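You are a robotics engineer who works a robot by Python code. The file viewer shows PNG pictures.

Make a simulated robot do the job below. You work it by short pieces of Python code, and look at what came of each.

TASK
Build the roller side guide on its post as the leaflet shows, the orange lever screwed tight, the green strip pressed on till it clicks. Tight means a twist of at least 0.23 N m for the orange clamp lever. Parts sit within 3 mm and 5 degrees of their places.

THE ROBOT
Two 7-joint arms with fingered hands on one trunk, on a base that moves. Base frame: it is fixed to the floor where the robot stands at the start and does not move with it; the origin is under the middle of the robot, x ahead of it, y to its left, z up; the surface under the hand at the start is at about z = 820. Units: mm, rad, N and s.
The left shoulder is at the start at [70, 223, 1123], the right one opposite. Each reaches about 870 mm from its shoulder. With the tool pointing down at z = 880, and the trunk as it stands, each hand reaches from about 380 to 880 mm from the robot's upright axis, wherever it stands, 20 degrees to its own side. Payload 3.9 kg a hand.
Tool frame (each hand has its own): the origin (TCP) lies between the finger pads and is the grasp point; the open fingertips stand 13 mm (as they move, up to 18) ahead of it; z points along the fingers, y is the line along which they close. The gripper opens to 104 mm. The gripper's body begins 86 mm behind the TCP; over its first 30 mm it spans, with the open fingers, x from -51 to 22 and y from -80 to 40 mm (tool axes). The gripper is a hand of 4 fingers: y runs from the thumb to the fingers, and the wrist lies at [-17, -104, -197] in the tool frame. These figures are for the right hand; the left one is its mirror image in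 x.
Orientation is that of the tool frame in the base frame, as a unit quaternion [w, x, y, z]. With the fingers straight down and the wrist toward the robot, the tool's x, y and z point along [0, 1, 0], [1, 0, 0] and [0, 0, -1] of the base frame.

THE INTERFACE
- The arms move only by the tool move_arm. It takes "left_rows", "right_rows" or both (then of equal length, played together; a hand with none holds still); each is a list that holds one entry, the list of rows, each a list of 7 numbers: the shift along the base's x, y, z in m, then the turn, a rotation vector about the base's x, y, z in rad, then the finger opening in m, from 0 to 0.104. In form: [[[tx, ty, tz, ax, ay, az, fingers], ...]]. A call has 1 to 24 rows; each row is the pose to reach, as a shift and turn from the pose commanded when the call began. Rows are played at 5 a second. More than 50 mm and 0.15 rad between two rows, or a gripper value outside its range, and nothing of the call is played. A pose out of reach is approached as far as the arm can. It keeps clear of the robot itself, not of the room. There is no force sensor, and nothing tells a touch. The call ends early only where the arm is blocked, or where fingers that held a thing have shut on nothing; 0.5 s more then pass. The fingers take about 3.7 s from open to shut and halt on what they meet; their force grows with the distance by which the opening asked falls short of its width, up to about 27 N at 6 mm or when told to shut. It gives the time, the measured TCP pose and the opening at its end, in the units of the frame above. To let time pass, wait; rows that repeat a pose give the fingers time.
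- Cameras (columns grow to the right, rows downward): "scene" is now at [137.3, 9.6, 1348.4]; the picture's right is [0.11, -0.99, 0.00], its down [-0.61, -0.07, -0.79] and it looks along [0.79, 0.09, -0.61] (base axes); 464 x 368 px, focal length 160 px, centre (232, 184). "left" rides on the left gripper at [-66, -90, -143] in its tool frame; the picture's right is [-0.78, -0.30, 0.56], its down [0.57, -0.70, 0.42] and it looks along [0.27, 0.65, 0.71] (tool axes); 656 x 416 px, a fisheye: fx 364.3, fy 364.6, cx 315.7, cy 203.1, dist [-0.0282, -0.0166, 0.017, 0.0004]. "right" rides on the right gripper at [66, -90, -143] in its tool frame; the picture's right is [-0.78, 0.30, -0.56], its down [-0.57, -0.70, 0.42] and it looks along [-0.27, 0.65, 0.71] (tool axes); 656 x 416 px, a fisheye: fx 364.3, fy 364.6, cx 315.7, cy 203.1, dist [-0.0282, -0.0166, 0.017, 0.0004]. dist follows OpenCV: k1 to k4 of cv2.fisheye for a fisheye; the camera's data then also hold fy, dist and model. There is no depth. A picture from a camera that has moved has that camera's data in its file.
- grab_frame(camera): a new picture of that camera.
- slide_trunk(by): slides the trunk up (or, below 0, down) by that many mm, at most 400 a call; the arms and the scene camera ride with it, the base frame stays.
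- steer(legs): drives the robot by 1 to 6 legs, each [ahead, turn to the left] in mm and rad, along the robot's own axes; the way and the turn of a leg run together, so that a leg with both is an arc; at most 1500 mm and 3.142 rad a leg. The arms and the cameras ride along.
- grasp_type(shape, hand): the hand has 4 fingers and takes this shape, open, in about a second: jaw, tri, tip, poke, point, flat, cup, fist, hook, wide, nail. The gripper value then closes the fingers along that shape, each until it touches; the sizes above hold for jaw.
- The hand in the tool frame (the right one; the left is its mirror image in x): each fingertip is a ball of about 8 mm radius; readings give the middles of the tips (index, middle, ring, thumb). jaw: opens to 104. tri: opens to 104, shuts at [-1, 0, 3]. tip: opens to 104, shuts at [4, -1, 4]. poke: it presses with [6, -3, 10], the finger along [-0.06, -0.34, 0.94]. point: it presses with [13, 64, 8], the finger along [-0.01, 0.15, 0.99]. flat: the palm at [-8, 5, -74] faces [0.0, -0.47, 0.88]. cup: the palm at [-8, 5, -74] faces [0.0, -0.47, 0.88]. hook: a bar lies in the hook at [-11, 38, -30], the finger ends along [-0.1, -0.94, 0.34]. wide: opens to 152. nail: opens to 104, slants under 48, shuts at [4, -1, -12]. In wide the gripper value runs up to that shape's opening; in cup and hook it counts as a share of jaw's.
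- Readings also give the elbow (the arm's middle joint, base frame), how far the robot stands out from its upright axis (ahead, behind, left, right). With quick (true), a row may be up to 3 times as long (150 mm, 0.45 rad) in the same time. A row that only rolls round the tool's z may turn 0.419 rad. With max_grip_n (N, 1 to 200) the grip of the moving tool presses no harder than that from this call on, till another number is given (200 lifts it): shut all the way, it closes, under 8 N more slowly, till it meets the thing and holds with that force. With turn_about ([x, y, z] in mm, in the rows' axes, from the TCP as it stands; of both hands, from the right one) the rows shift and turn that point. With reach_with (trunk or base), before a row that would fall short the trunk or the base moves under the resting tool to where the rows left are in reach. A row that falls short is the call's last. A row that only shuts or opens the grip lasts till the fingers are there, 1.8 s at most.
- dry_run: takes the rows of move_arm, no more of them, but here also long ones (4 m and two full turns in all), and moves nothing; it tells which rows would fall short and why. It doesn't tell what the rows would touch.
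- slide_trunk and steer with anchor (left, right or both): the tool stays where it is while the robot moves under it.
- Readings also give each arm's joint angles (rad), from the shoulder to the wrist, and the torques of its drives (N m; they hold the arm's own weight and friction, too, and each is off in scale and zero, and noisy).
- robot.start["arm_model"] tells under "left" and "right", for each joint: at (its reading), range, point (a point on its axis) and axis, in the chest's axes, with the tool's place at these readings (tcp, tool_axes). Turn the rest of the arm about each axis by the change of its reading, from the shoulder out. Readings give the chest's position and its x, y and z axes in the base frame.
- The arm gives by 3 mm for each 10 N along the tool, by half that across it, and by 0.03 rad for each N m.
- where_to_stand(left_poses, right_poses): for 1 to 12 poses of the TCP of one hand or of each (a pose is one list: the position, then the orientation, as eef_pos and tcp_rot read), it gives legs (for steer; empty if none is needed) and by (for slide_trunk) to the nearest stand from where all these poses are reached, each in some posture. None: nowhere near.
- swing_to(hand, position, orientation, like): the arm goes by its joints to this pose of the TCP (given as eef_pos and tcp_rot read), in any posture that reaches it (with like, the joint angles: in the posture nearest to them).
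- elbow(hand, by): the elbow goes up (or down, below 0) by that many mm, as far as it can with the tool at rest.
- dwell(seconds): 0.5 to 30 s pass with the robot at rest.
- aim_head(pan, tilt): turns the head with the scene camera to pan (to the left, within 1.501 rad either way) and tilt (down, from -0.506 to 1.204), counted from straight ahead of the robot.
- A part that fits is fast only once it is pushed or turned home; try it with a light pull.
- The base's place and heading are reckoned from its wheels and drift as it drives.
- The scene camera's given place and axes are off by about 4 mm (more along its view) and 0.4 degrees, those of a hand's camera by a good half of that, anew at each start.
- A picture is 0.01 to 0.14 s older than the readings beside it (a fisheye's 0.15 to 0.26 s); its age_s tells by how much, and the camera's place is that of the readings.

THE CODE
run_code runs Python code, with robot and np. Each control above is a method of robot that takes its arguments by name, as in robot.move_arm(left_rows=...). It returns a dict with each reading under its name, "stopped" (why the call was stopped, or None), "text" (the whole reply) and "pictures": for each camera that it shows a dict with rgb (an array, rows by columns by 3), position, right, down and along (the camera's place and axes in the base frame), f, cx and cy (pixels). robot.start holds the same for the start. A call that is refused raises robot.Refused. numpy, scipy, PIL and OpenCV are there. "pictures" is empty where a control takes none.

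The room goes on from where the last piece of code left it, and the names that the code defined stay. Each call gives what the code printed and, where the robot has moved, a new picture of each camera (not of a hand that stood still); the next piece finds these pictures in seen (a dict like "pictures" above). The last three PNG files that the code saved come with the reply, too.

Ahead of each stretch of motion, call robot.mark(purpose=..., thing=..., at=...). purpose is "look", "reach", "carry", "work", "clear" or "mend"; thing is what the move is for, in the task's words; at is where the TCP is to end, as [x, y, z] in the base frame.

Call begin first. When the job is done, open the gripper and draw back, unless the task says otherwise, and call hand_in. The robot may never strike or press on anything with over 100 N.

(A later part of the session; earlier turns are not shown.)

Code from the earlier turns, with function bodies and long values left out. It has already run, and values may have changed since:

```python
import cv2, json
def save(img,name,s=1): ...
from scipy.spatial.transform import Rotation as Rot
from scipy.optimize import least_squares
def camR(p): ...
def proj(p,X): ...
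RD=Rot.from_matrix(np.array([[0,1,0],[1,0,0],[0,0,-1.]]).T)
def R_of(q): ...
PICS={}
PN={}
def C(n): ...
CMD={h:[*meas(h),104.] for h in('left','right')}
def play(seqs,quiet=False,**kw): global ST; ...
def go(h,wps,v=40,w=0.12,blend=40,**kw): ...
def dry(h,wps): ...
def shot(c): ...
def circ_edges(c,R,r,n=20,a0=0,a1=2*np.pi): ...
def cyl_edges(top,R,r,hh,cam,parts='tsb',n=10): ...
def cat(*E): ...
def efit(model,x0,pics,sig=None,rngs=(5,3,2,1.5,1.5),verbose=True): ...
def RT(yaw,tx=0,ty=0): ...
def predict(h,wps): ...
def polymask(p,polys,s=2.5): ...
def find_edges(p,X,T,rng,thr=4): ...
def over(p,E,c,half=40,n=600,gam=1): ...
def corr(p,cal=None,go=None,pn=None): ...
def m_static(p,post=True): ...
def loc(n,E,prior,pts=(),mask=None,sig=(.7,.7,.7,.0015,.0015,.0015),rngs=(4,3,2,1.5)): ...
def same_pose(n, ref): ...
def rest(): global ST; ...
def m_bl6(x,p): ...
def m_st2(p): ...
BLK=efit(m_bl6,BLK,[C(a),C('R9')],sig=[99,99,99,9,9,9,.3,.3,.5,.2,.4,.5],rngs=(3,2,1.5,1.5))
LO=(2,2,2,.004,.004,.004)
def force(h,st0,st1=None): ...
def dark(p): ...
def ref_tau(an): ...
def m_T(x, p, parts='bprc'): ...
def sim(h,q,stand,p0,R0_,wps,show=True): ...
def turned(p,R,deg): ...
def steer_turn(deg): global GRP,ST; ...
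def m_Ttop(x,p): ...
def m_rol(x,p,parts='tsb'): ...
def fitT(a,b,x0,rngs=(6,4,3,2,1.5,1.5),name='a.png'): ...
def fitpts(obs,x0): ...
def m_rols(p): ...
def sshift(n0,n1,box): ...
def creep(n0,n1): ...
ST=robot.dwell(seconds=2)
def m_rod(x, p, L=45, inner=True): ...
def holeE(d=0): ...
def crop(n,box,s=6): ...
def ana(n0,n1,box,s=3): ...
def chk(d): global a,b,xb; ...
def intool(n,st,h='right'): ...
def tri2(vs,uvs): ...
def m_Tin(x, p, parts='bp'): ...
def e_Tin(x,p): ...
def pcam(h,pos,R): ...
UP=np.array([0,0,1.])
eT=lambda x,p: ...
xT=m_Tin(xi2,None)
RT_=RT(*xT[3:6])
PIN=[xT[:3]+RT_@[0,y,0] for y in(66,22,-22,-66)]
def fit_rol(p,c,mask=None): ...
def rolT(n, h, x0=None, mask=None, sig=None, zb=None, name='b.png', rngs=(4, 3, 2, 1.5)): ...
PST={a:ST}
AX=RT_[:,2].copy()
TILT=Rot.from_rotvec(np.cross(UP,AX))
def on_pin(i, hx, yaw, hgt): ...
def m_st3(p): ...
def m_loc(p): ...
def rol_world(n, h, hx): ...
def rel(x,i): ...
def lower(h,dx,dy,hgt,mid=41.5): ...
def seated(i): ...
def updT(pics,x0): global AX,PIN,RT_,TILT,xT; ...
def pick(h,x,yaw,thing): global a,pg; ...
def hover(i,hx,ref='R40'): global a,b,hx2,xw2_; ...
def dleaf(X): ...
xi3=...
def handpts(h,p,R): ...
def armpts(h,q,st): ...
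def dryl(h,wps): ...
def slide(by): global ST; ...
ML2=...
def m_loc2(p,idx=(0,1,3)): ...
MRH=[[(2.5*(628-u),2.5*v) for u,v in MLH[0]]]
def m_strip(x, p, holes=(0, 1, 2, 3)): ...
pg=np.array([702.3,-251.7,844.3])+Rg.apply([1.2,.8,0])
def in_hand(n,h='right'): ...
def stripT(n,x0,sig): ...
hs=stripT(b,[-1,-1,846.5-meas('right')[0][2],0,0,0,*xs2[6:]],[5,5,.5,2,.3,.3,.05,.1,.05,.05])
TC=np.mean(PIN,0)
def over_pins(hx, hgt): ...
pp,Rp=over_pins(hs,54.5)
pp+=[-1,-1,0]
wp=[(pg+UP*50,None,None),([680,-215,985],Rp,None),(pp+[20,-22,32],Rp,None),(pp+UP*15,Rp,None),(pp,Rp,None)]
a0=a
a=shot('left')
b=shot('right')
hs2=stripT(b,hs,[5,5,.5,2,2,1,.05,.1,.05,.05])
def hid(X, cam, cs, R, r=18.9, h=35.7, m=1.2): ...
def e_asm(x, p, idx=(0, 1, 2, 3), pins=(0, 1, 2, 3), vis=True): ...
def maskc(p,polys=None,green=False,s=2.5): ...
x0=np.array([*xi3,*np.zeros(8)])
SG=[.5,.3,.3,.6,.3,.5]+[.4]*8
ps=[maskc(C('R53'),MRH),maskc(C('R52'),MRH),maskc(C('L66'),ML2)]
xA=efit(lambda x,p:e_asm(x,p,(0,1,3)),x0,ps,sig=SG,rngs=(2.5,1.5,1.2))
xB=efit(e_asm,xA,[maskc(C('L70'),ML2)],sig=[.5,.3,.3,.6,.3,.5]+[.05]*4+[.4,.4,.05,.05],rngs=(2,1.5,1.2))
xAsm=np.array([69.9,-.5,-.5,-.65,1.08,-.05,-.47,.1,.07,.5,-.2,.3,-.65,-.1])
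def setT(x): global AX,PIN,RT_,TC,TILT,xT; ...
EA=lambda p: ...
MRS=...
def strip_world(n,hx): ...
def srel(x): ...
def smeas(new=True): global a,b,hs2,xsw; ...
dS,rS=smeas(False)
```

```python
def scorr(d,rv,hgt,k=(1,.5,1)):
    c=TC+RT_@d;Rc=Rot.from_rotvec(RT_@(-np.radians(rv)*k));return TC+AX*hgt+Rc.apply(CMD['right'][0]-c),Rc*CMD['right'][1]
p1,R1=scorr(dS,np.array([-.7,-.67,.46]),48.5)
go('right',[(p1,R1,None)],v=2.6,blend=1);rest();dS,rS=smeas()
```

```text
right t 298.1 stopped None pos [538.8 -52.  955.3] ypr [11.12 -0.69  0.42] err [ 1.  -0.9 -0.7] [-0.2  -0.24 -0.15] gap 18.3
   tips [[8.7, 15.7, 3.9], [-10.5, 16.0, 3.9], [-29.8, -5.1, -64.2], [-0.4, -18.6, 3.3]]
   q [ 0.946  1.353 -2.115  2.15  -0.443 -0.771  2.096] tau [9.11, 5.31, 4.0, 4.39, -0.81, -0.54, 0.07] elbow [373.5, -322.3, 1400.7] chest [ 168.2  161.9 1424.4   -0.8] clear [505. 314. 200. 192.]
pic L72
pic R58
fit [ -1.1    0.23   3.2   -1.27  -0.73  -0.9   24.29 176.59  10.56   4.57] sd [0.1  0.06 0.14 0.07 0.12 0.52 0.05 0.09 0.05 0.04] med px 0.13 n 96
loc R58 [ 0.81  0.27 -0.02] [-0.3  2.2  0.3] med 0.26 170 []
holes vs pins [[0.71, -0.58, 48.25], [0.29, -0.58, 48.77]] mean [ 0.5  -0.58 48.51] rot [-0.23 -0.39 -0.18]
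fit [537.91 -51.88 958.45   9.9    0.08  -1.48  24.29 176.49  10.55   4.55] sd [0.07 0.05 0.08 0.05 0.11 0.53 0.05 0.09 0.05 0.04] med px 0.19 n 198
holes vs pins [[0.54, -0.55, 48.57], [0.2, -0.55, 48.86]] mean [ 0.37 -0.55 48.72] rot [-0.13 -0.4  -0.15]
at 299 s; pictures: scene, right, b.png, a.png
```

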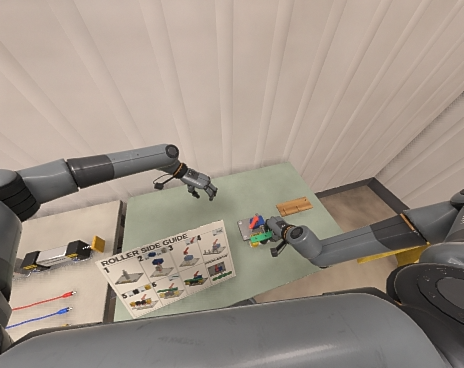

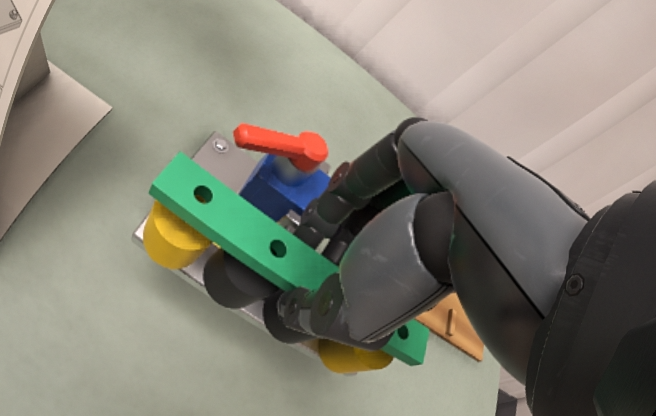

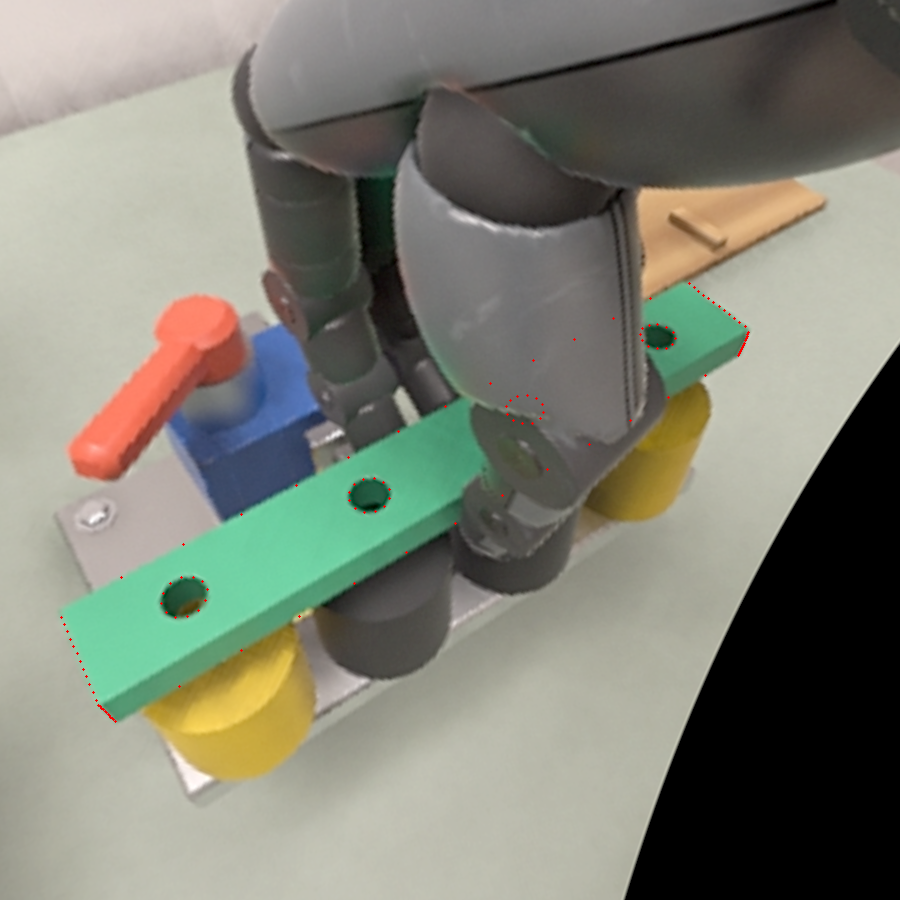

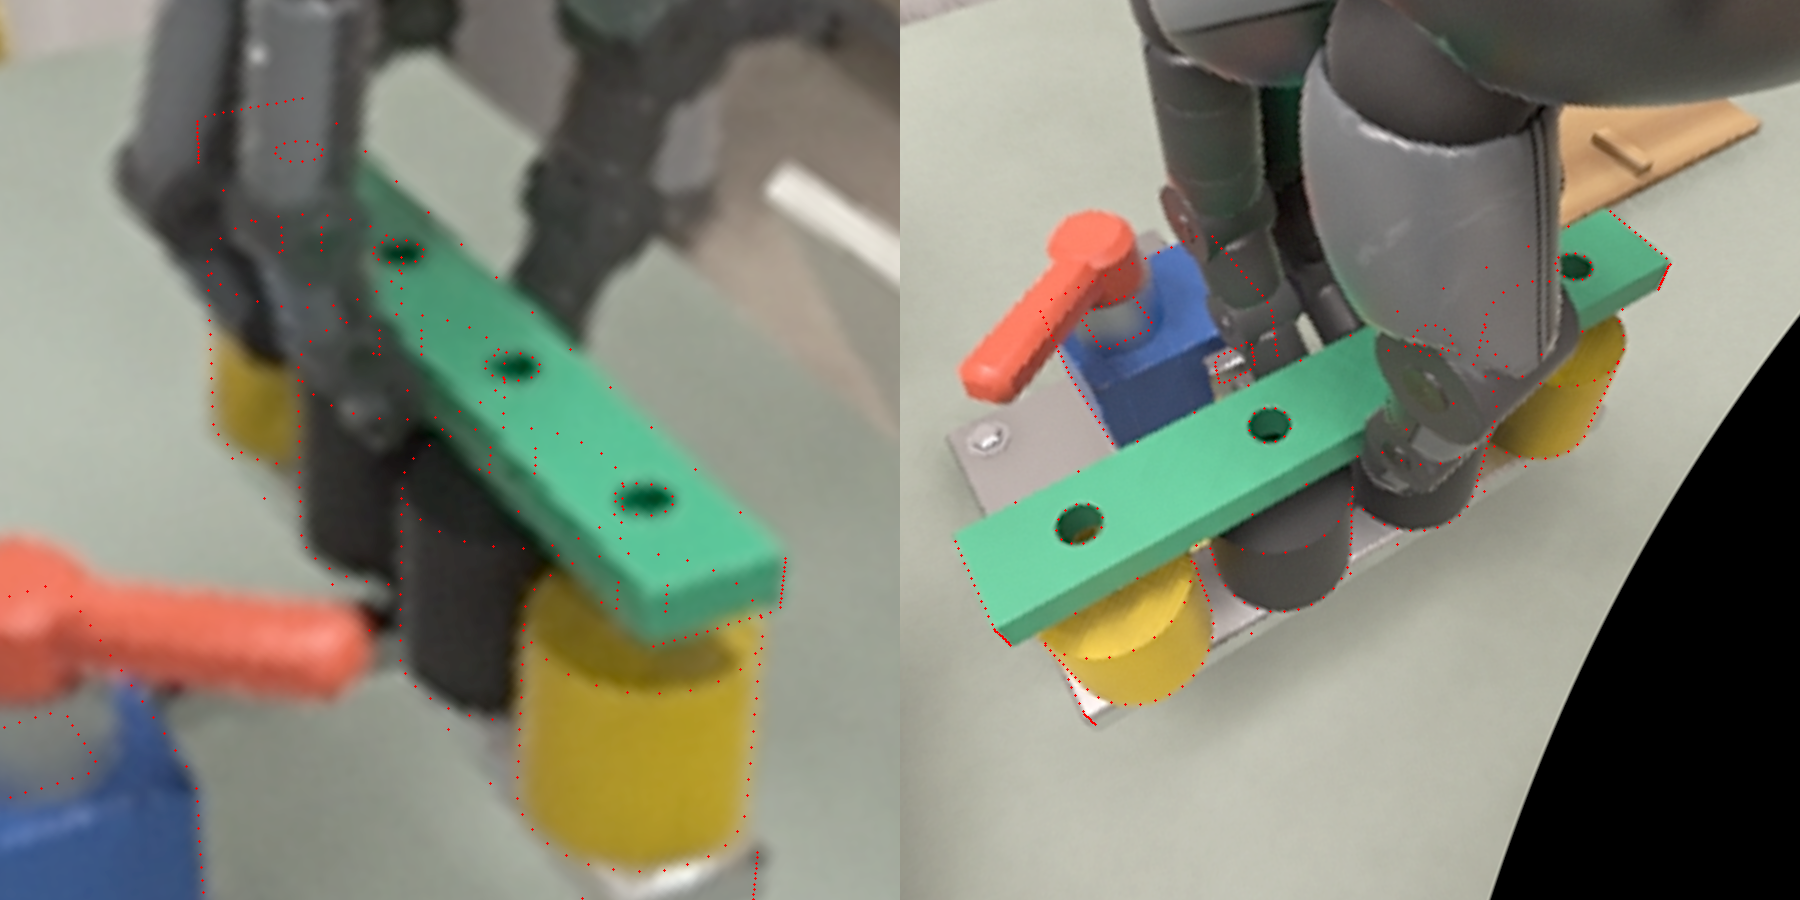

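```python
st_s=ST;p0=CMD['right'][0]+RT_@[-.25,.4,0];R_,g=CMD['right'][1:]
play({'right':[(p0-AX*(48.7-z),R_,g) for z in(47.7,46.3,45,43.7,42.5,41.3)]});rest();print('F',force('right',st_s).round(1));dS,rS=smeas()
save(np.hstack([ana('L72',a,(310,50,460,220),5)]),'c.png')
```

```text
right t 299.9 stopped None pos [536.3 -50.6 949.4] ypr [11.19 -0.6   0.35] err [-1.3  0.2  0.8] [-0.29 -0.17 -0.07] gap 17.9
   tips [[8.7, 15.7, 3.9], [-10.5, 16.0, 3.9], [-29.6, -3.4, -64.2], [-0.4, -18.6, 3.3]]
   q [ 0.929  1.333 -2.108  2.128 -0.454 -0.773  2.108] tau [8.88, 5.0, 3.71, 5.29, -0.83, -0.36, 0.01] elbow [370.3, -318.6, 1391.2] chest [ 168.2  161.9 1424.4   -0.8] clear [501. 311. 198. 188.]
F [ 1.1  1.1 -1.3]
pic L73
pic R59
fit [ -0.32  -2.02   1.11  -1.38   0.93  -0.95  24.3  176.51  10.56   4.58] sd [0.12 0.06 0.18 0.09 0.15 0.6  0.05 0.1  0.05 0.04] med px 0.16 n 98
loc R59 [ 1.22  1.58 -0.04] [-1.3  3.2  1.7] med 0.29 162 []
holes vs pins [[-0.08, 0.5, 42.09], [-0.47, 0.53, 39.03]] mean [-0.28  0.51 40.56] rot [ 1.33 -0.25 -0.17]
fit [536.95 -51.36 950.88  10.17   1.94  -0.71  24.28 176.33  10.55   4.53] sd [0.08 0.07 0.1  0.06 0.13 0.61 0.05 0.12 0.05 0.04] med px 0.25 n 198
holes vs pins [[-0.82, 0.45, 43.29], [-0.58, 0.52, 39.06]] mean [-0.7   0.48 41.17] rot [1.84 0.04 0.1 ]
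at 300 s; pictures: scene, right, b.png, a.png, c.png
```

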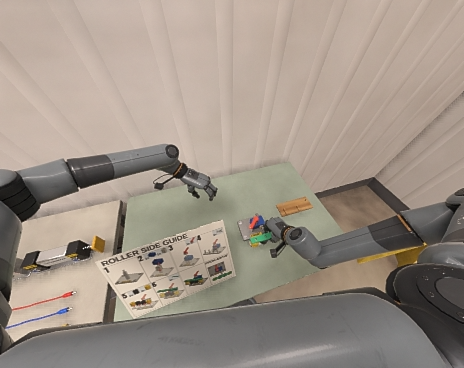

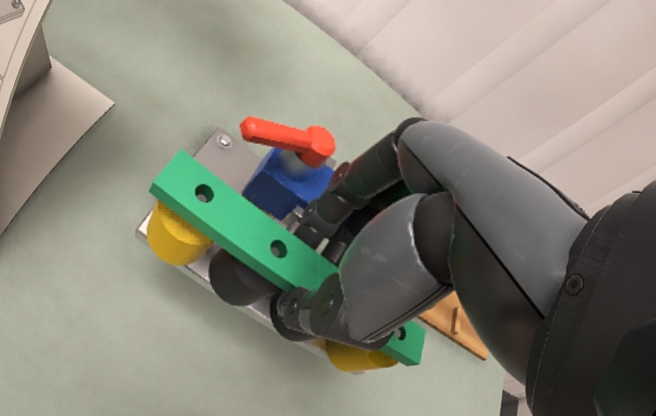

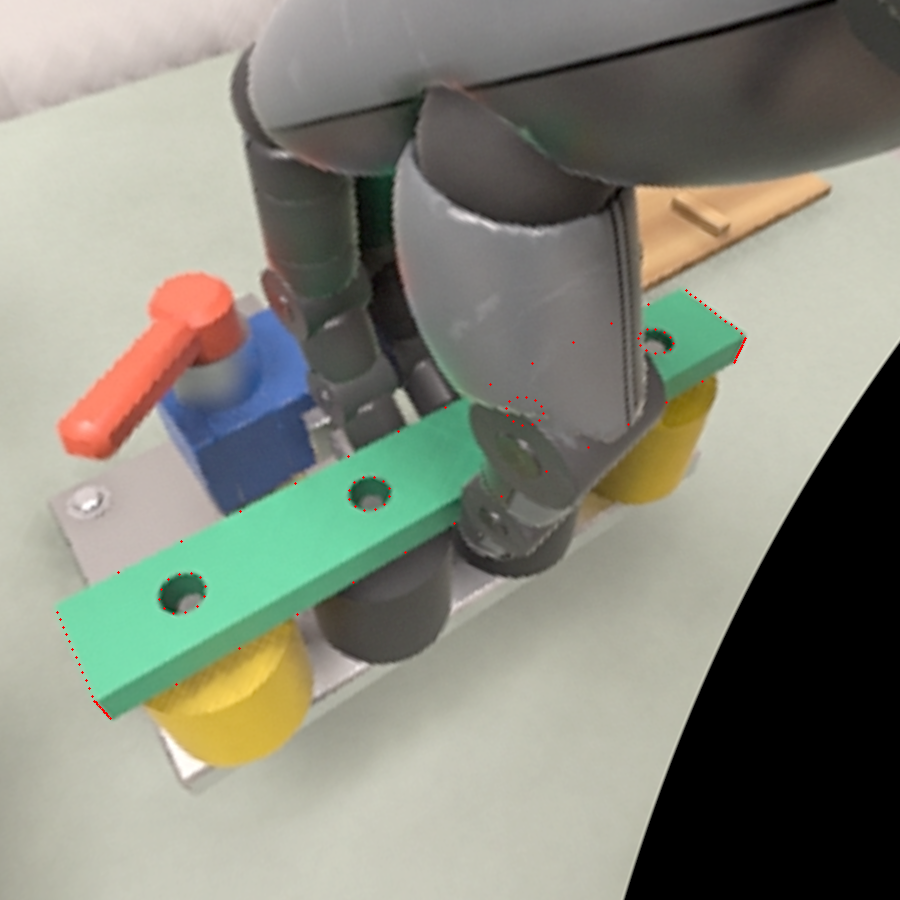

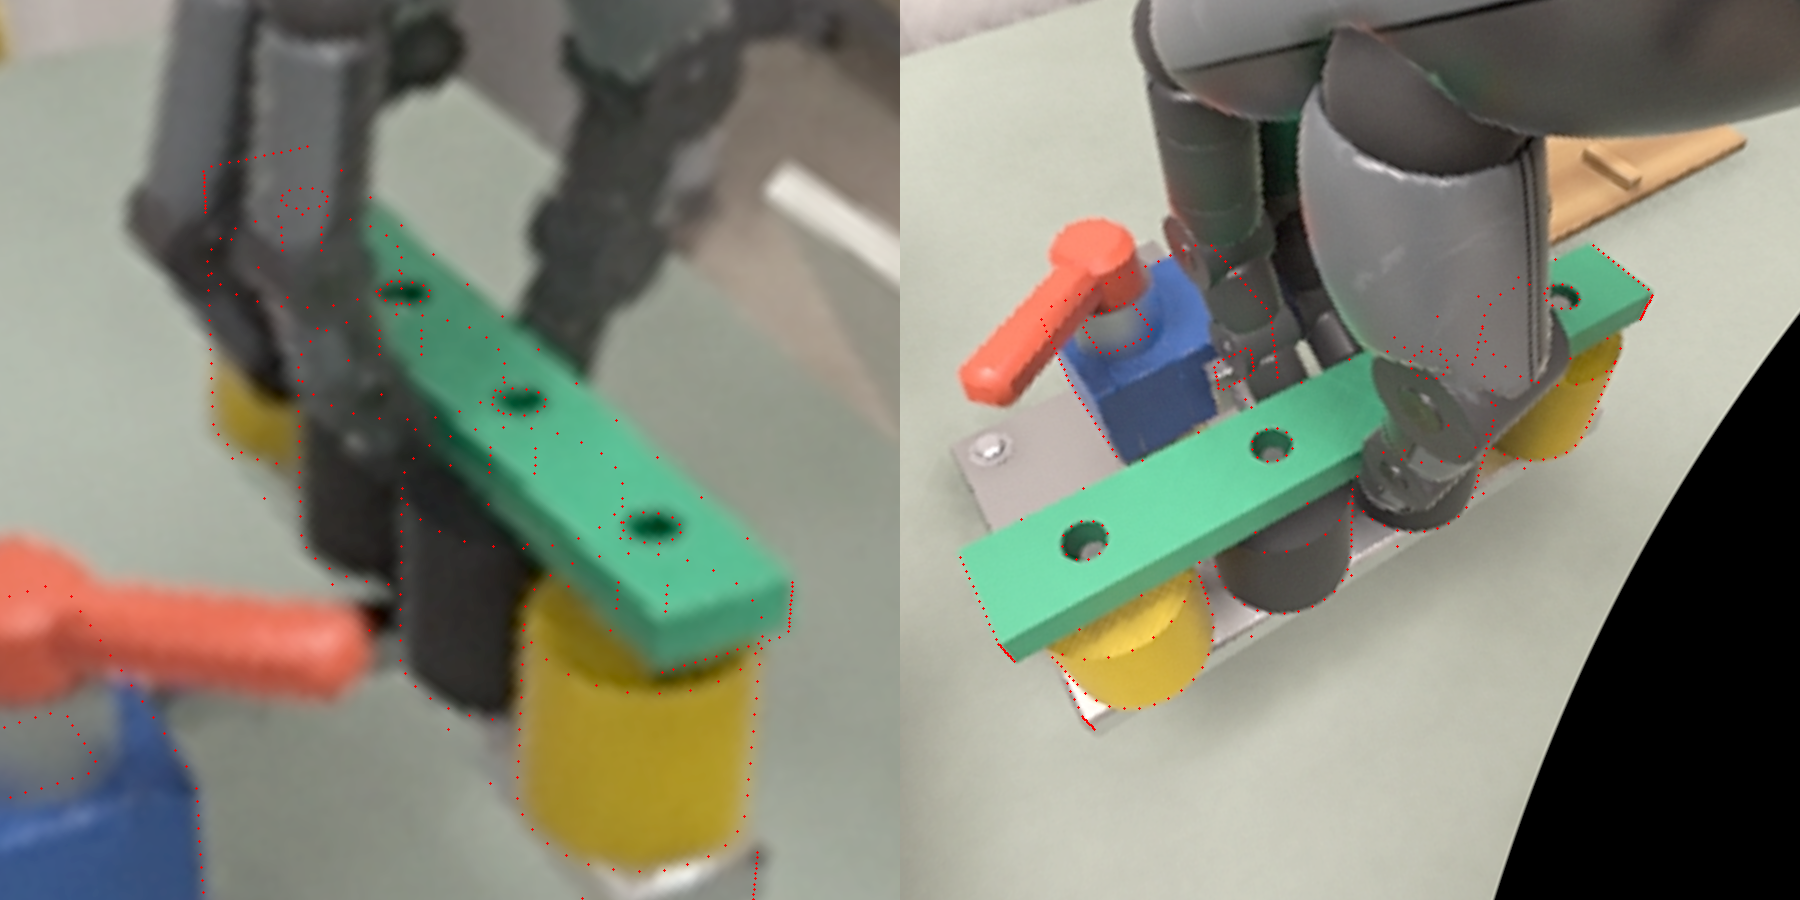

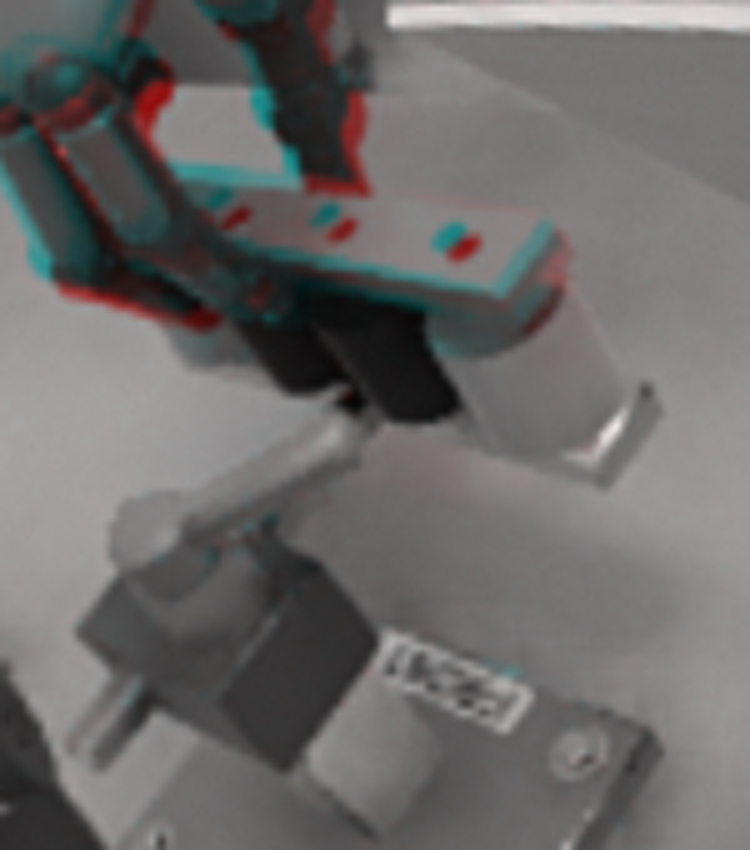

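```python
p0=CMD['right'][0]+RT_@[.6,-.3,.6];R_=CMD['right'][1]
robot.mark(purpose='clear',thing='green strip',at=(p0+AX*22).round(1).tolist())
play({'right':[(p0,R_,31.)]})
go('right',[(p0+AX*22,None,None)],v=11,blend=1);rest()
def smeas2(x0,mask=MRS):
    global a,b,xsw
    a=shot('left');b=shot('right');PST[b]=ST;PN[a]=same_pose(a,'L70');gm=maskc(C(b),None,True)['mask']
    def Eb(p):
        X,T=cat(e_asm(xAsm,p,pins=()),m_bl6(BLK,p));uv=np.clip(proj(p,X).round().astype(int),0,[655,415]);return X,T*(gm[uv[:,1],uv[:,0]]==0)[:,None]
    pb=loc(b,Eb,np.zeros(6),mask=mask,sig=(1.5,1.5,1,.004,.004,.004),rngs=(4,3,2,1.5,1.2))
    xsw=efit(m_strip,x0,[dark(C(b)),C(a)],sig=[1,1,5,.5,2,1,.05,.1,.05,.05],rngs=(5,4,3,2,1.5,1.2));r=srel(xsw)
    save(np.hstack([over(C(n),cat(E_(C(n)),m_strip(xsw,C(n))),TC+UP*30,hf,900,.7) for n,E_,hf in((a,EA,80),(b,Eb,115))]),'a.png');return r
def strip_at(h): return np.array([*(TC+AX*(h+10.2)),*xT[3:6],*xsw[6:]])
dS,rS=smeas2(strip_at(39))
```

```text
right t 301.7 stopped None pos [536.4 -50.8 949.6] ypr [11.19 -0.6   0.35] err [-1.8  0.1  0.4] [-0.29 -0.17 -0.07] gap 29.1
   tips [[9.2, 22.6, 3.7], [-11.6, 23.0, 3.5], [-30.4, -6.8, -55.1], [0.0, -24.0, 3.5]]
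   q [ 0.929  1.333 -2.108  2.128 -0.454 -0.773  2.107] tau [9.17, 4.88, 3.45, 4.78, -0.84, -0.37, -0.07] elbow [370.3, -318.6, 1391.2] chest [ 168.2  161.9 1424.4   -0.8] clear [501. 311. 198. 188.]
right t 302.8 stopped None pos [537.5 -51.5 970.9] ypr [11.19 -0.6   0.35] err [-0.3 -0.5 -0.3] [-0.29 -0.17 -0.07] gap 29.1
   tips [[9.2, 22.6, 3.7], [-11.6, 23.0, 3.5], [-30.3, -7.0, -53.9], [0.0, -24.0, 3.5]]
   q [ 0.96   1.396 -2.11   2.204 -0.421 -0.773  2.056] tau [9.15, 5.59, 3.6, 5.07, -0.86, -0.19, -0.08] elbow [366.3, -326.4, 1407.8] chest [ 168.2  161.9 1424.4   -0.8] clear [513. 318. 203. 198.]
pic L74
pic R60
loc R60 [0.32 0.59 0.85] [ 0.1  1.7 -0.6] med 0.29 171 []
fit [536.97 -51.59 947.26  10.43   0.53  -2.16  24.28 176.3   10.53   4.54] sd [0.08 0.06 0.1  0.06 0.14 0.61 0.05 0.09 0.05 0.04] med px 0.21 n 190
holes vs pins [[-1.03, -0.04, 37.76], [-0.14, -0.03, 37.34]] mean [-0.58 -0.04 37.55] rot [ 0.19 -1.14  0.38]
at 303 s; pictures: scene, right, a.png
```

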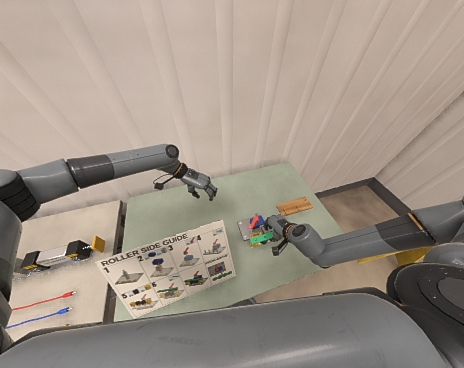

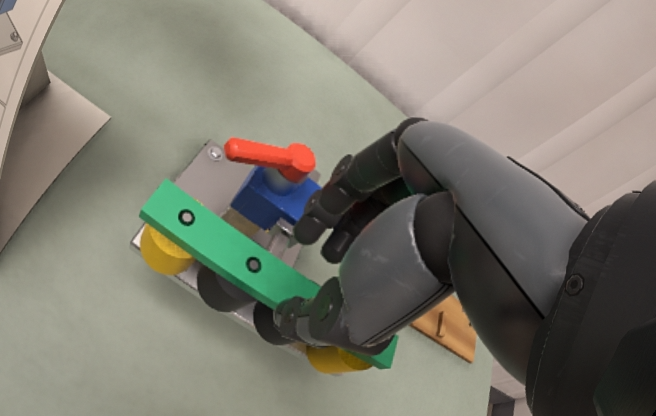

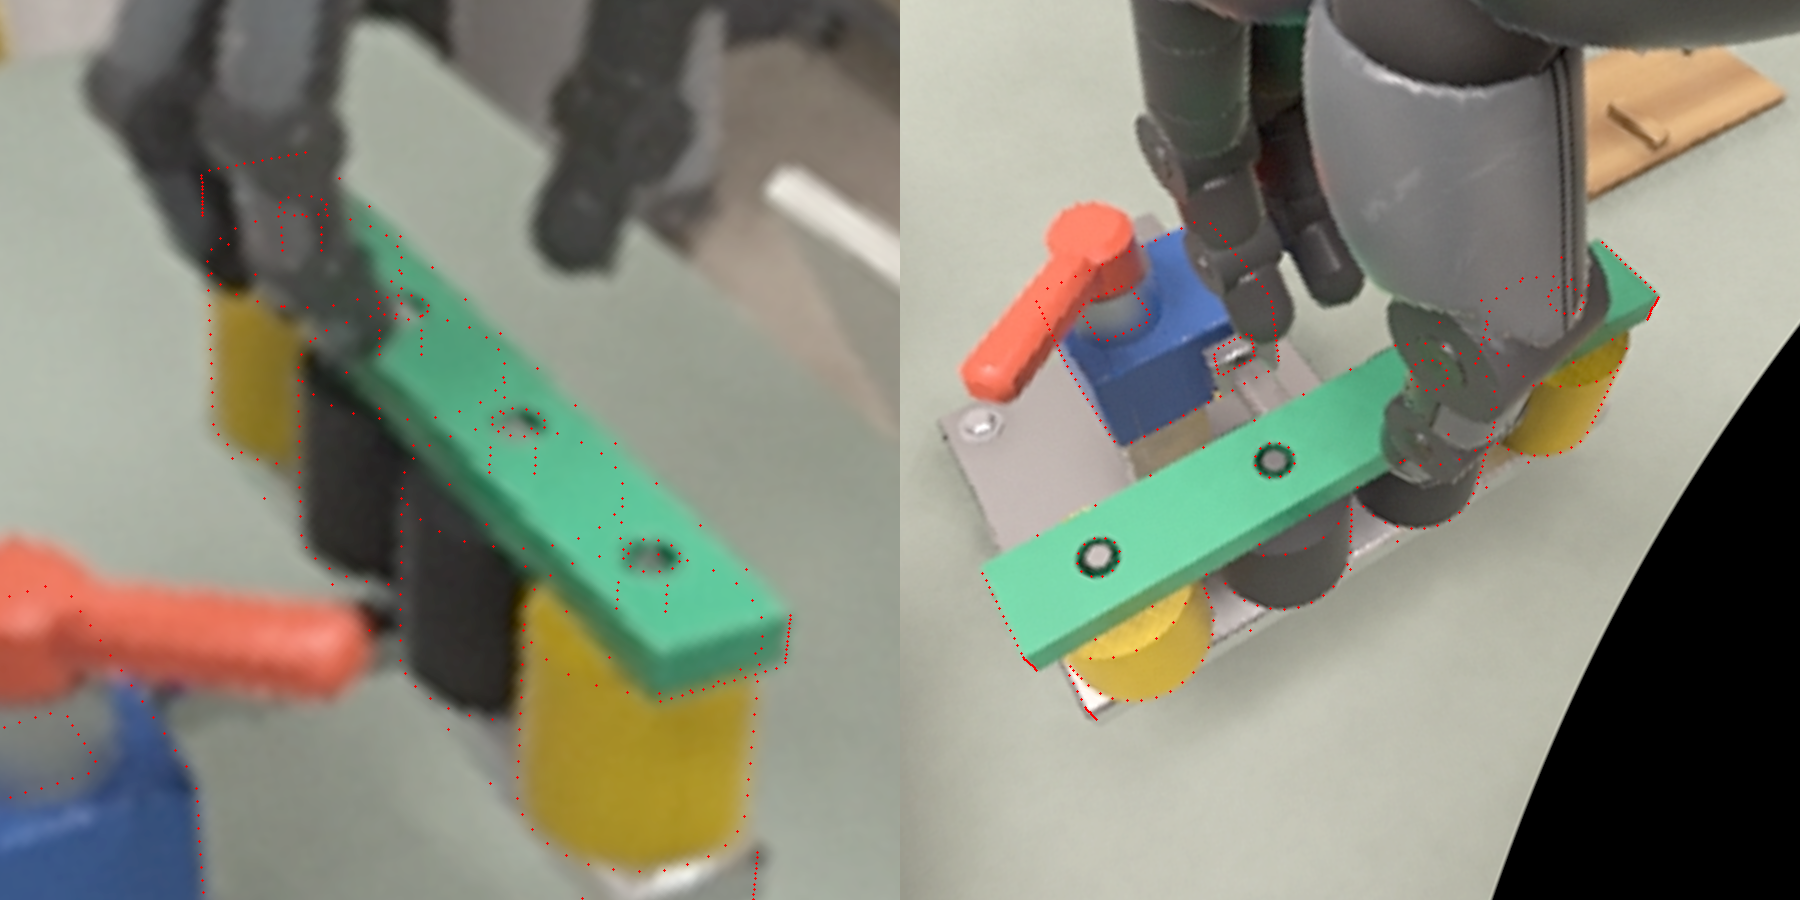

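```python
top0=xsw[:3].copy();R_=CMD['right'][1];pc=CMD['right'][0]-AX*(970.9-959.6)+RT_@[-.4,.8,0]
robot.mark(purpose='work',thing='green strip',at=(pc-AX*2).round(1).tolist())
play({'right':[(pc+AX*8,R_,0.)]},max_grip_n=200,quiet=True)
play({'right':[(pc+AX*z,R_,0.) for z in(5.5,3)]});st_p=ST
play({'right':[(pc-AX*z,R_,0.) for z in(-1,1,3,5)]});rest();print('F',force('right',st_p).round(1))
dS,rS=smeas2(strip_at(36.5))
save(ana('L74',a,(310,50,460,220),5),'c.png')
```

```text
right t 304.9 stopped None pos [536.5 -48.6 961.3] ypr [11.12 -0.69  0.42] err [-1.   1.7 -1.6] [-0.2  -0.24 -0.15] gap 0.1
   tips [[6.6, 2.1, 3.7], [-11.8, 3.2, 4.4], [-30.2, -7.3, -54.6], [-1.2, -9.2, 2.4]]
   q [ 0.96   1.367 -2.126  2.173 -0.438 -0.778  2.087] tau [8.96, 5.12, 4.14, 5.13, -0.78, -0.34, -0.11] elbow [372.3, -322.3, 1402.4] chest [ 168.9  161.3 1424.6   -0.8] clear [508. 316. 201. 194.]
right t 306.3 stopped None pos [535.6 -49.2 958. ] ypr [11.12 -0.69  0.42] err [-2.   1.   3.1] [-0.2  -0.24 -0.15] gap 0.1
   tips [[6.6, 0.1, 3.0], [-10.8, 1.2, 2.8], [-30.1, -7.3, -57.2], [-2.1, -9.1, 2.7]]
   q [ 0.949  1.351 -2.117  2.155 -0.44  -0.777  2.093] tau [7.9, 5.44, 2.24, 4.01, -0.51, -0.18, -0.15] elbow [373.9, -324.0, 1400.0] chest [ 168.1  162.5 1425.1   -0.8] clear [504. 313. 198. 191.]
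F [-2.1 -0.2  5.5]
pic L75
pic R61
loc R61 [2.46 0.37 0.13] [-0.8  3.5  1.4] med 0.27 157 []
fit [537.38 -51.69 945.8   10.23   0.25  -2.12  24.29 176.31  10.52   4.56] sd [0.08 0.06 0.1  0.06 0.13 0.64 0.05 0.09 0.05 0.04] med px 0.23 n 190
holes vs pins [[-0.45, -0.26, 36.0], [-0.03, -0.25, 36.17]] mean [-0.24 -0.26 36.08] rot [-0.07 -1.05  0.18]
at 307 s; pictures: scene, right, a.png, c.png
```

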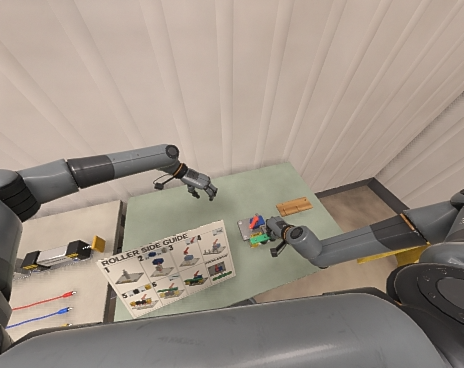

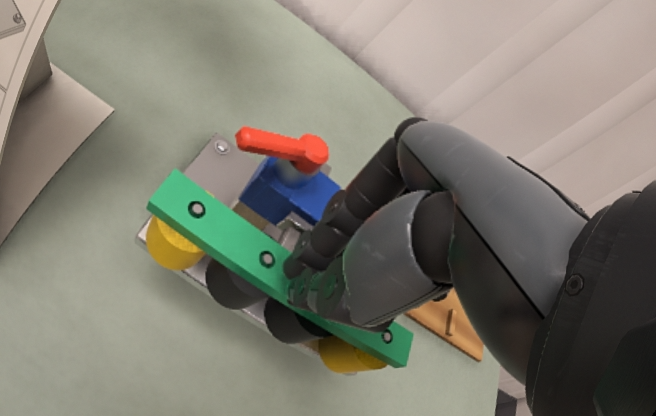

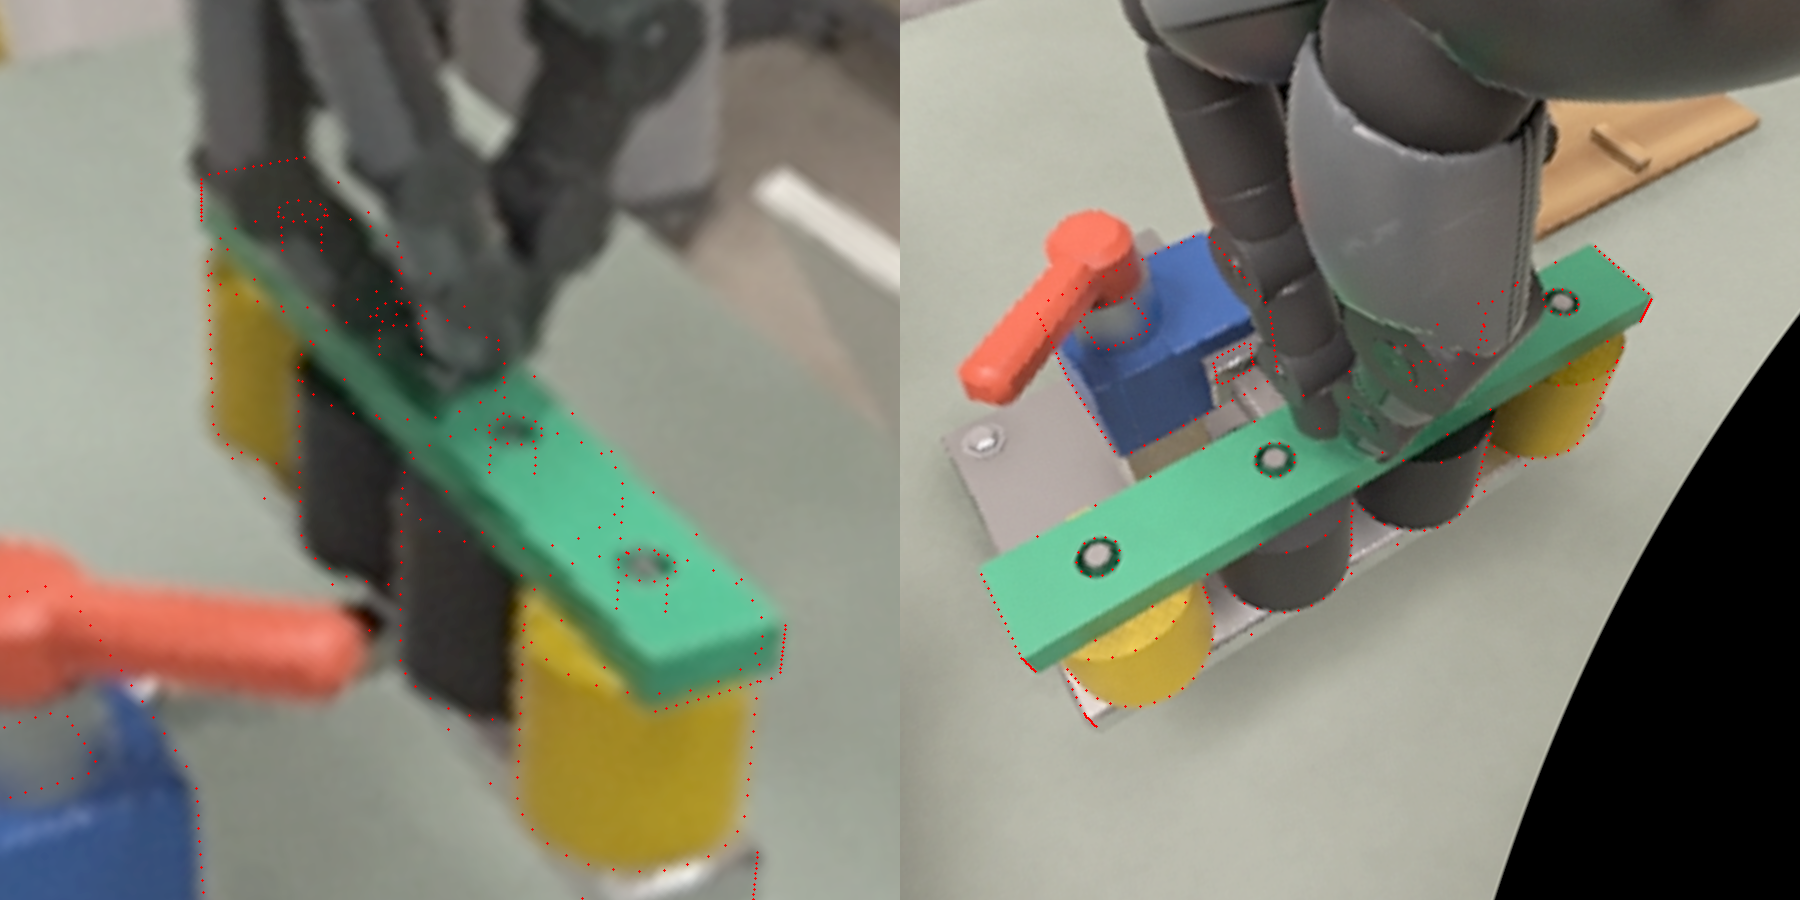

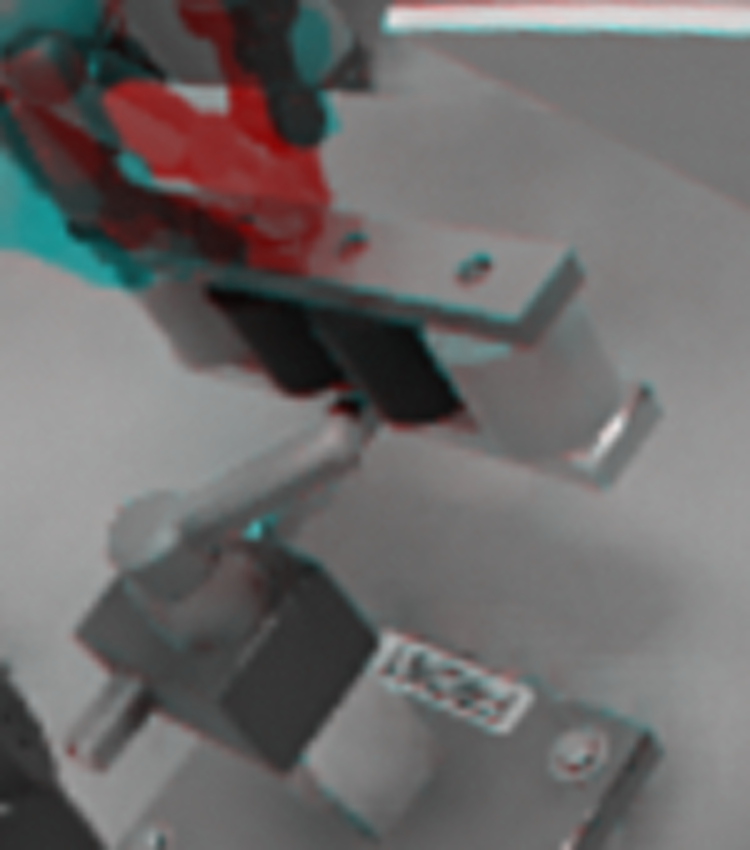

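```python
def strip_rel(z):
    R=RT_@Rot.from_rotvec(np.radians(z[3:6])).as_matrix();o=TC+RT_@z[:3]+R[:,2]*10.2
    return np.array([*o,np.degrees(np.arctan2(R[1,0],R[0,0])),np.degrees(-R[1,2]),np.degrees(R[0,2]),24.28,176.35,10.53,4.55])
def hidbox(X,cam,x,m=1.5):
    R=RT(*x[3:6]);d=cam-X;d/=np.linalg.norm(d,axis=1)[:,None];L=(X[:,None]+d[:,None]*np.arange(0,140,1.5)[None,:,None]-x[:3])@R
    return ((abs(L[...,0])<12+m)&(abs(L[...,1])<88+m)&(L[...,2]<m)&(L[...,2]>-10.2-m)).any(1)
def joint(ns,z0,masks,name='a.png',rngs=(2.5,1.5,1.2,1.2)):
    z=np.array(z0,float);pn=[np.array(PN[n],float) for n in ns];sg=np.array([1.5,1.5,1.5,.004,.004,.004]);pn0=[p.copy() for p in pn];zs=np.array([.5,.5,5,2,1,.5]);z0=z.copy()
    for rng in rngs:
        M=[]
        for n,k,mk in zip(ns,pn,masks):
            p=corr(PICS[n],pn=k);x=strip_rel(z);XA,TA=e_asm(xAsm,p,pins=());TA=TA*~hidbox(XA,p['position'],x)[:,None]
            if np.linalg.norm(p['position']-TC)<300:
                XP,TP=cat(*[circ_edges(P+AX*45.7,RT_,2.7,12) for P in PIN]);XA=np.vstack([XA,XP]);TA=np.vstack([TA,TP])
            q=polymask(p,mk);M.append((XA,TA,find_edges(q,XA,TA,min(rng,1.5)),find_edges(dark(q),*m_strip(x,p,()),rng),find_edges(q,*[e[-48:] for e in m_strip(x,p)],min(rng,1.5))))
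        def f(y):
            e=[];x=strip_rel(y[:6])
            for j,(n,(XA,TA,(e1,n1,o1),(e2,n2,o2),(e3,n3,o3))) in enumerate(zip(ns,M)):
                p=corr(PICS[n],pn=y[6+6*j:12+6*j]*sg);XS=m_strip(x,p)[0]
                e+=[((proj(p,XA)-e1)*n1).sum(1)[o1]/.4,((proj(p,XS[:-48])-e2)*n2).sum(1)[o2]/.4,((proj(p,XS[-48:])-e3)*n3).sum(1)[o3]/.4,np.repeat((y[6+6*j:12+6*j]-pn0[j]/sg)/5,25)]
            return np.concatenate(e+[np.repeat((y[:6]-z0)/zs/5,25)])
        s=least_squares(f,np.concatenate([z]+[k/sg for k in pn]),loss='cauchy',f_scale=rng*.7);z=s.x[:6];pn=[s.x[6+6*j:12+6*j]*sg for j in range(len(ns))]
    for n,k in zip(ns,pn):PN[n]=k
    print(ns,'strip',z.round(2),'sd',np.sqrt(np.diag(np.linalg.pinv(s.jac.T@s.jac)))[:6].round(2))
    if name:save(np.hstack([over(C(n),cat((m[0],m[1]),m_strip(strip_rel(z),C(n))),TC+UP*30,80 if n[0]=='L' else 115,900,.7) for n,m in zip(ns,M)]),name)
    return z
MLo=ML2+[[(2.5*u,2.5*v) for u,v in[(290,30),(385,30),(388,100),(360,106),(335,112),(300,100)]]]
MRP=[[(2.5*u,2.5*v) for u,v in[(656,170),(420,112),(385,125),(335,185),(300,235),(280,265),(283,305),(385,335),(460,305),(530,416),(656,416)]]]
z60=joint(['L74','R60'],[0,0,37.3,0,0,0],[MLo,MRS],None)
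z61=joint(['L75','R61'],[0,0,37,0,0,0],[MLo,MRP])
def holes(ns,name='b.png'): save(np.vstack([np.hstack([over(C(n),None,PIN[i]+AX*46,12,300,.8) for i in(0,1,3)]+[over(C(n),None,PIN[3]+RT_@[-12,0,38],22,300,.6)]) for n in ns]),name)
holes(['R59','R60','R61'])
```

```text
['L74', 'R60'] strip [-0.59  0.04 37.61  0.14 -1.24  0.4 ] sd [0.12 0.09 0.22 0.14 0.63 0.09]
['L75', 'R61'] strip [-0.48 -0.2  36.35  0.21 -0.66  0.37] sd [0.12 0.08 0.18 0.13 0.59 0.09]
at 307 s; pictures: a.png, b.png
```

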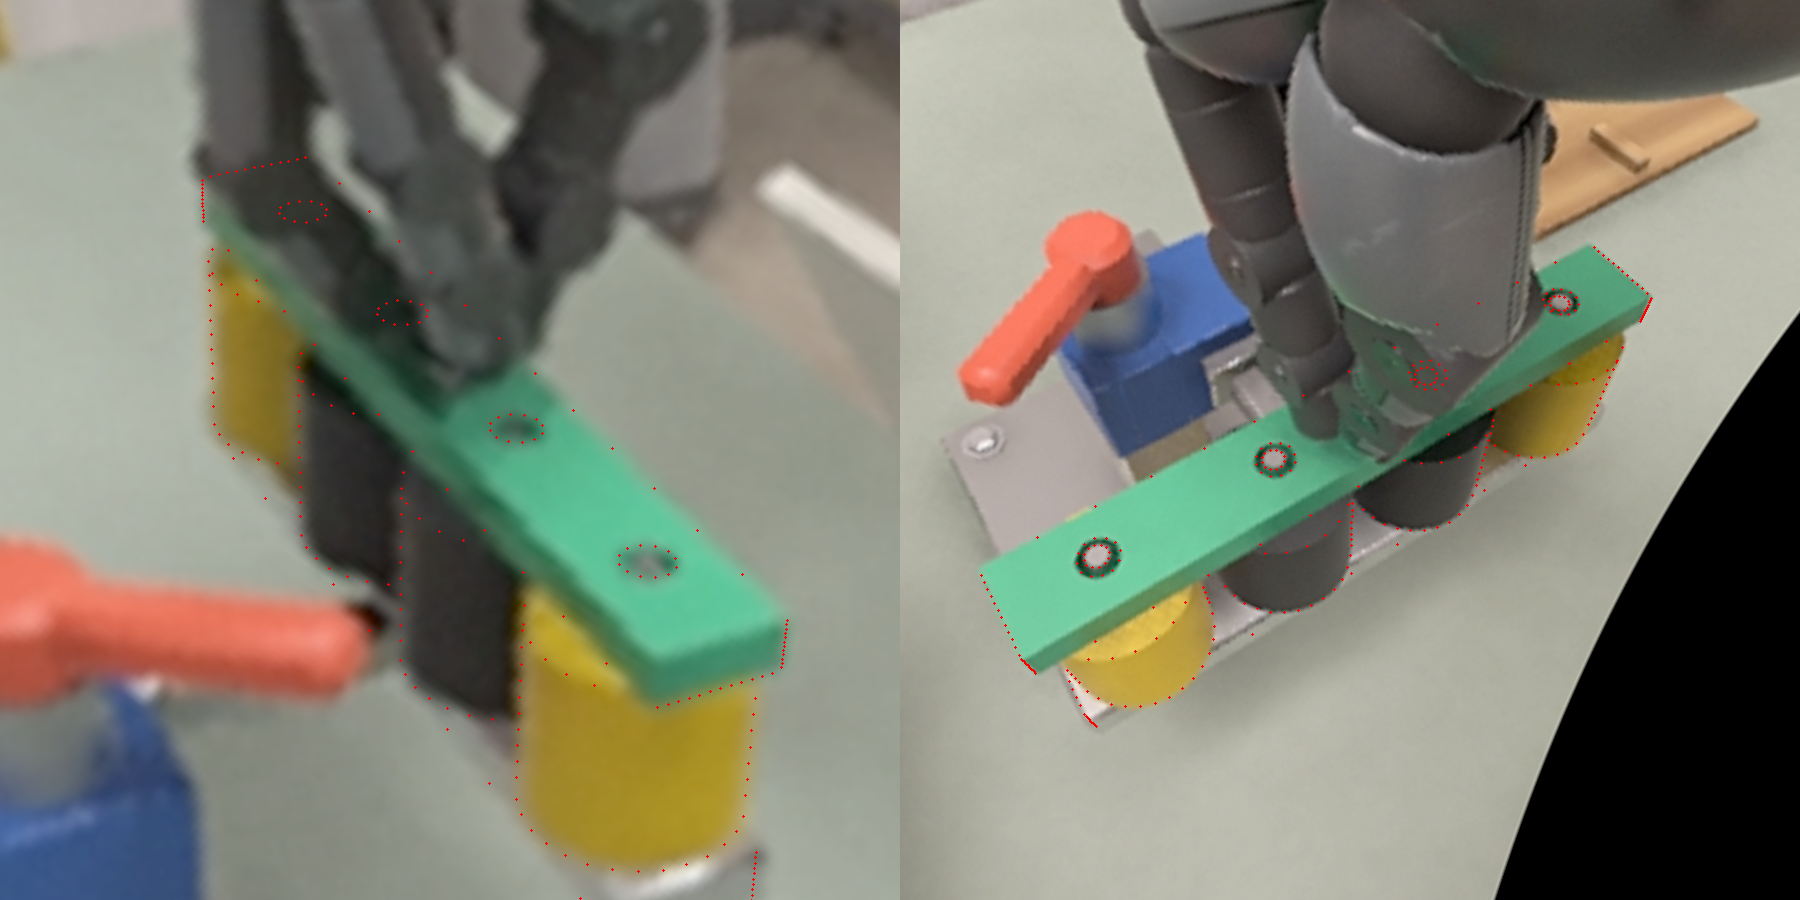

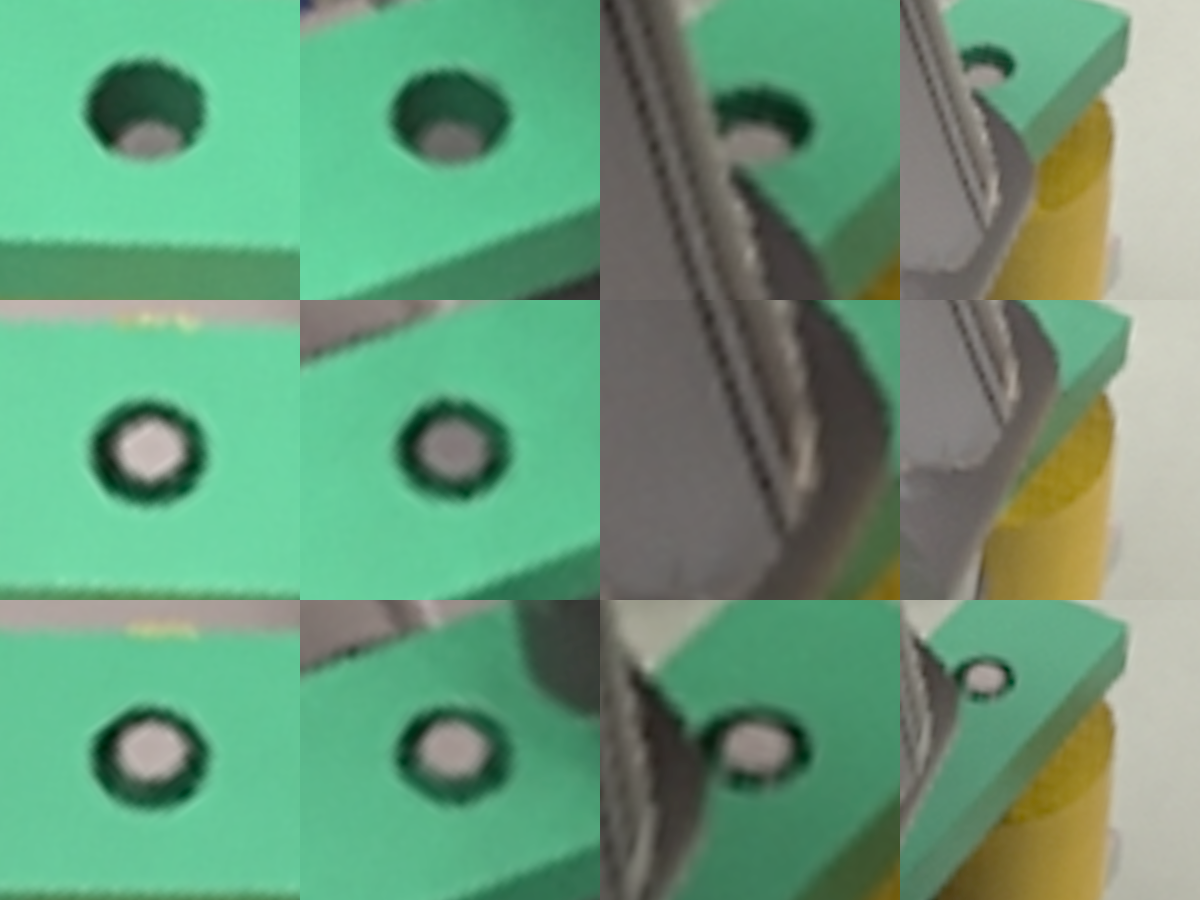

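```python
pc2=pc+RT_@[2.5,0,0]
robot.mark(purpose='work',thing='green strip',at=(pc2-AX*3).round(1).tolist())
play({'right':[(pc+RT_[:,0]*dx-AX*z,R_,0.) for dx,z in((1.2,6),(2.2,7.5),(2.5,9),(2.5,10.5),(2.5,12))]});rest();print('F',force('right',st_p).round(1))
def pmeas(mask=MRP):
    global a,b
    a0,b0=a,b;a=shot('left');b=shot('right');PST[b]=ST;PN[a]=same_pose(a,a0);gm=maskc(C(b),None,True)['mask']
    def Eb(p):
        X,T=e_asm(xAsm,p,pins=());uv=np.clip(proj(p,X).round().astype(int),0,[655,415]);return X,T*(gm[uv[:,1],uv[:,0]]==0)[:,None]
    loc(b,Eb,PN[b0],mask=mask,sig=(1.5,1.5,1.5,.004,.004,.004),rngs=(5,4,3,2,1.5))
    z=joint([a,b],[-.3,0,36.3,0,0,.2],[MLo,mask]);save(ana(a0,a,(310,50,460,220),5),'c.png');return z
z62=pmeas();holes(['R60','R61',b])
```

```text
right t 308.4 stopped None pos [537.9 -48.1 955.9] ypr [11.19 -0.35  0.29] err [-2.3  1.7  7.9] [-0.4   0.07 -0.07] gap 0.1
   tips [[6.8, -1.2, 2.6], [-10.8, 0.1, 3.3], [-29.5, -7.2, -58.4], [-2.7, -10.8, 2.1]]
   q [ 0.949  1.34  -2.114  2.149 -0.424 -0.777  2.084] tau [6.24, 4.41, 0.78, -0.58, 0.61, 0.02, -0.18] elbow [374.3, -318.4, 1397.1] chest [ 165.   161.1 1425.    -0.8] clear [504. 312. 198. 191.]
F [-7.6 -2.7 24.8]
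pic L76
pic R62
loc R62 [ 1.75  0.41 -0.01] [1.5 5.9 1.6] med 0.27 112 []
['L76', 'R62'] strip [-0.44 -0.21 36.2   0.24 -0.52  0.46] sd [0.12 0.08 0.18 0.12 0.58 0.08]
at 309 s; pictures: scene, a.png, c.png, b.png
```

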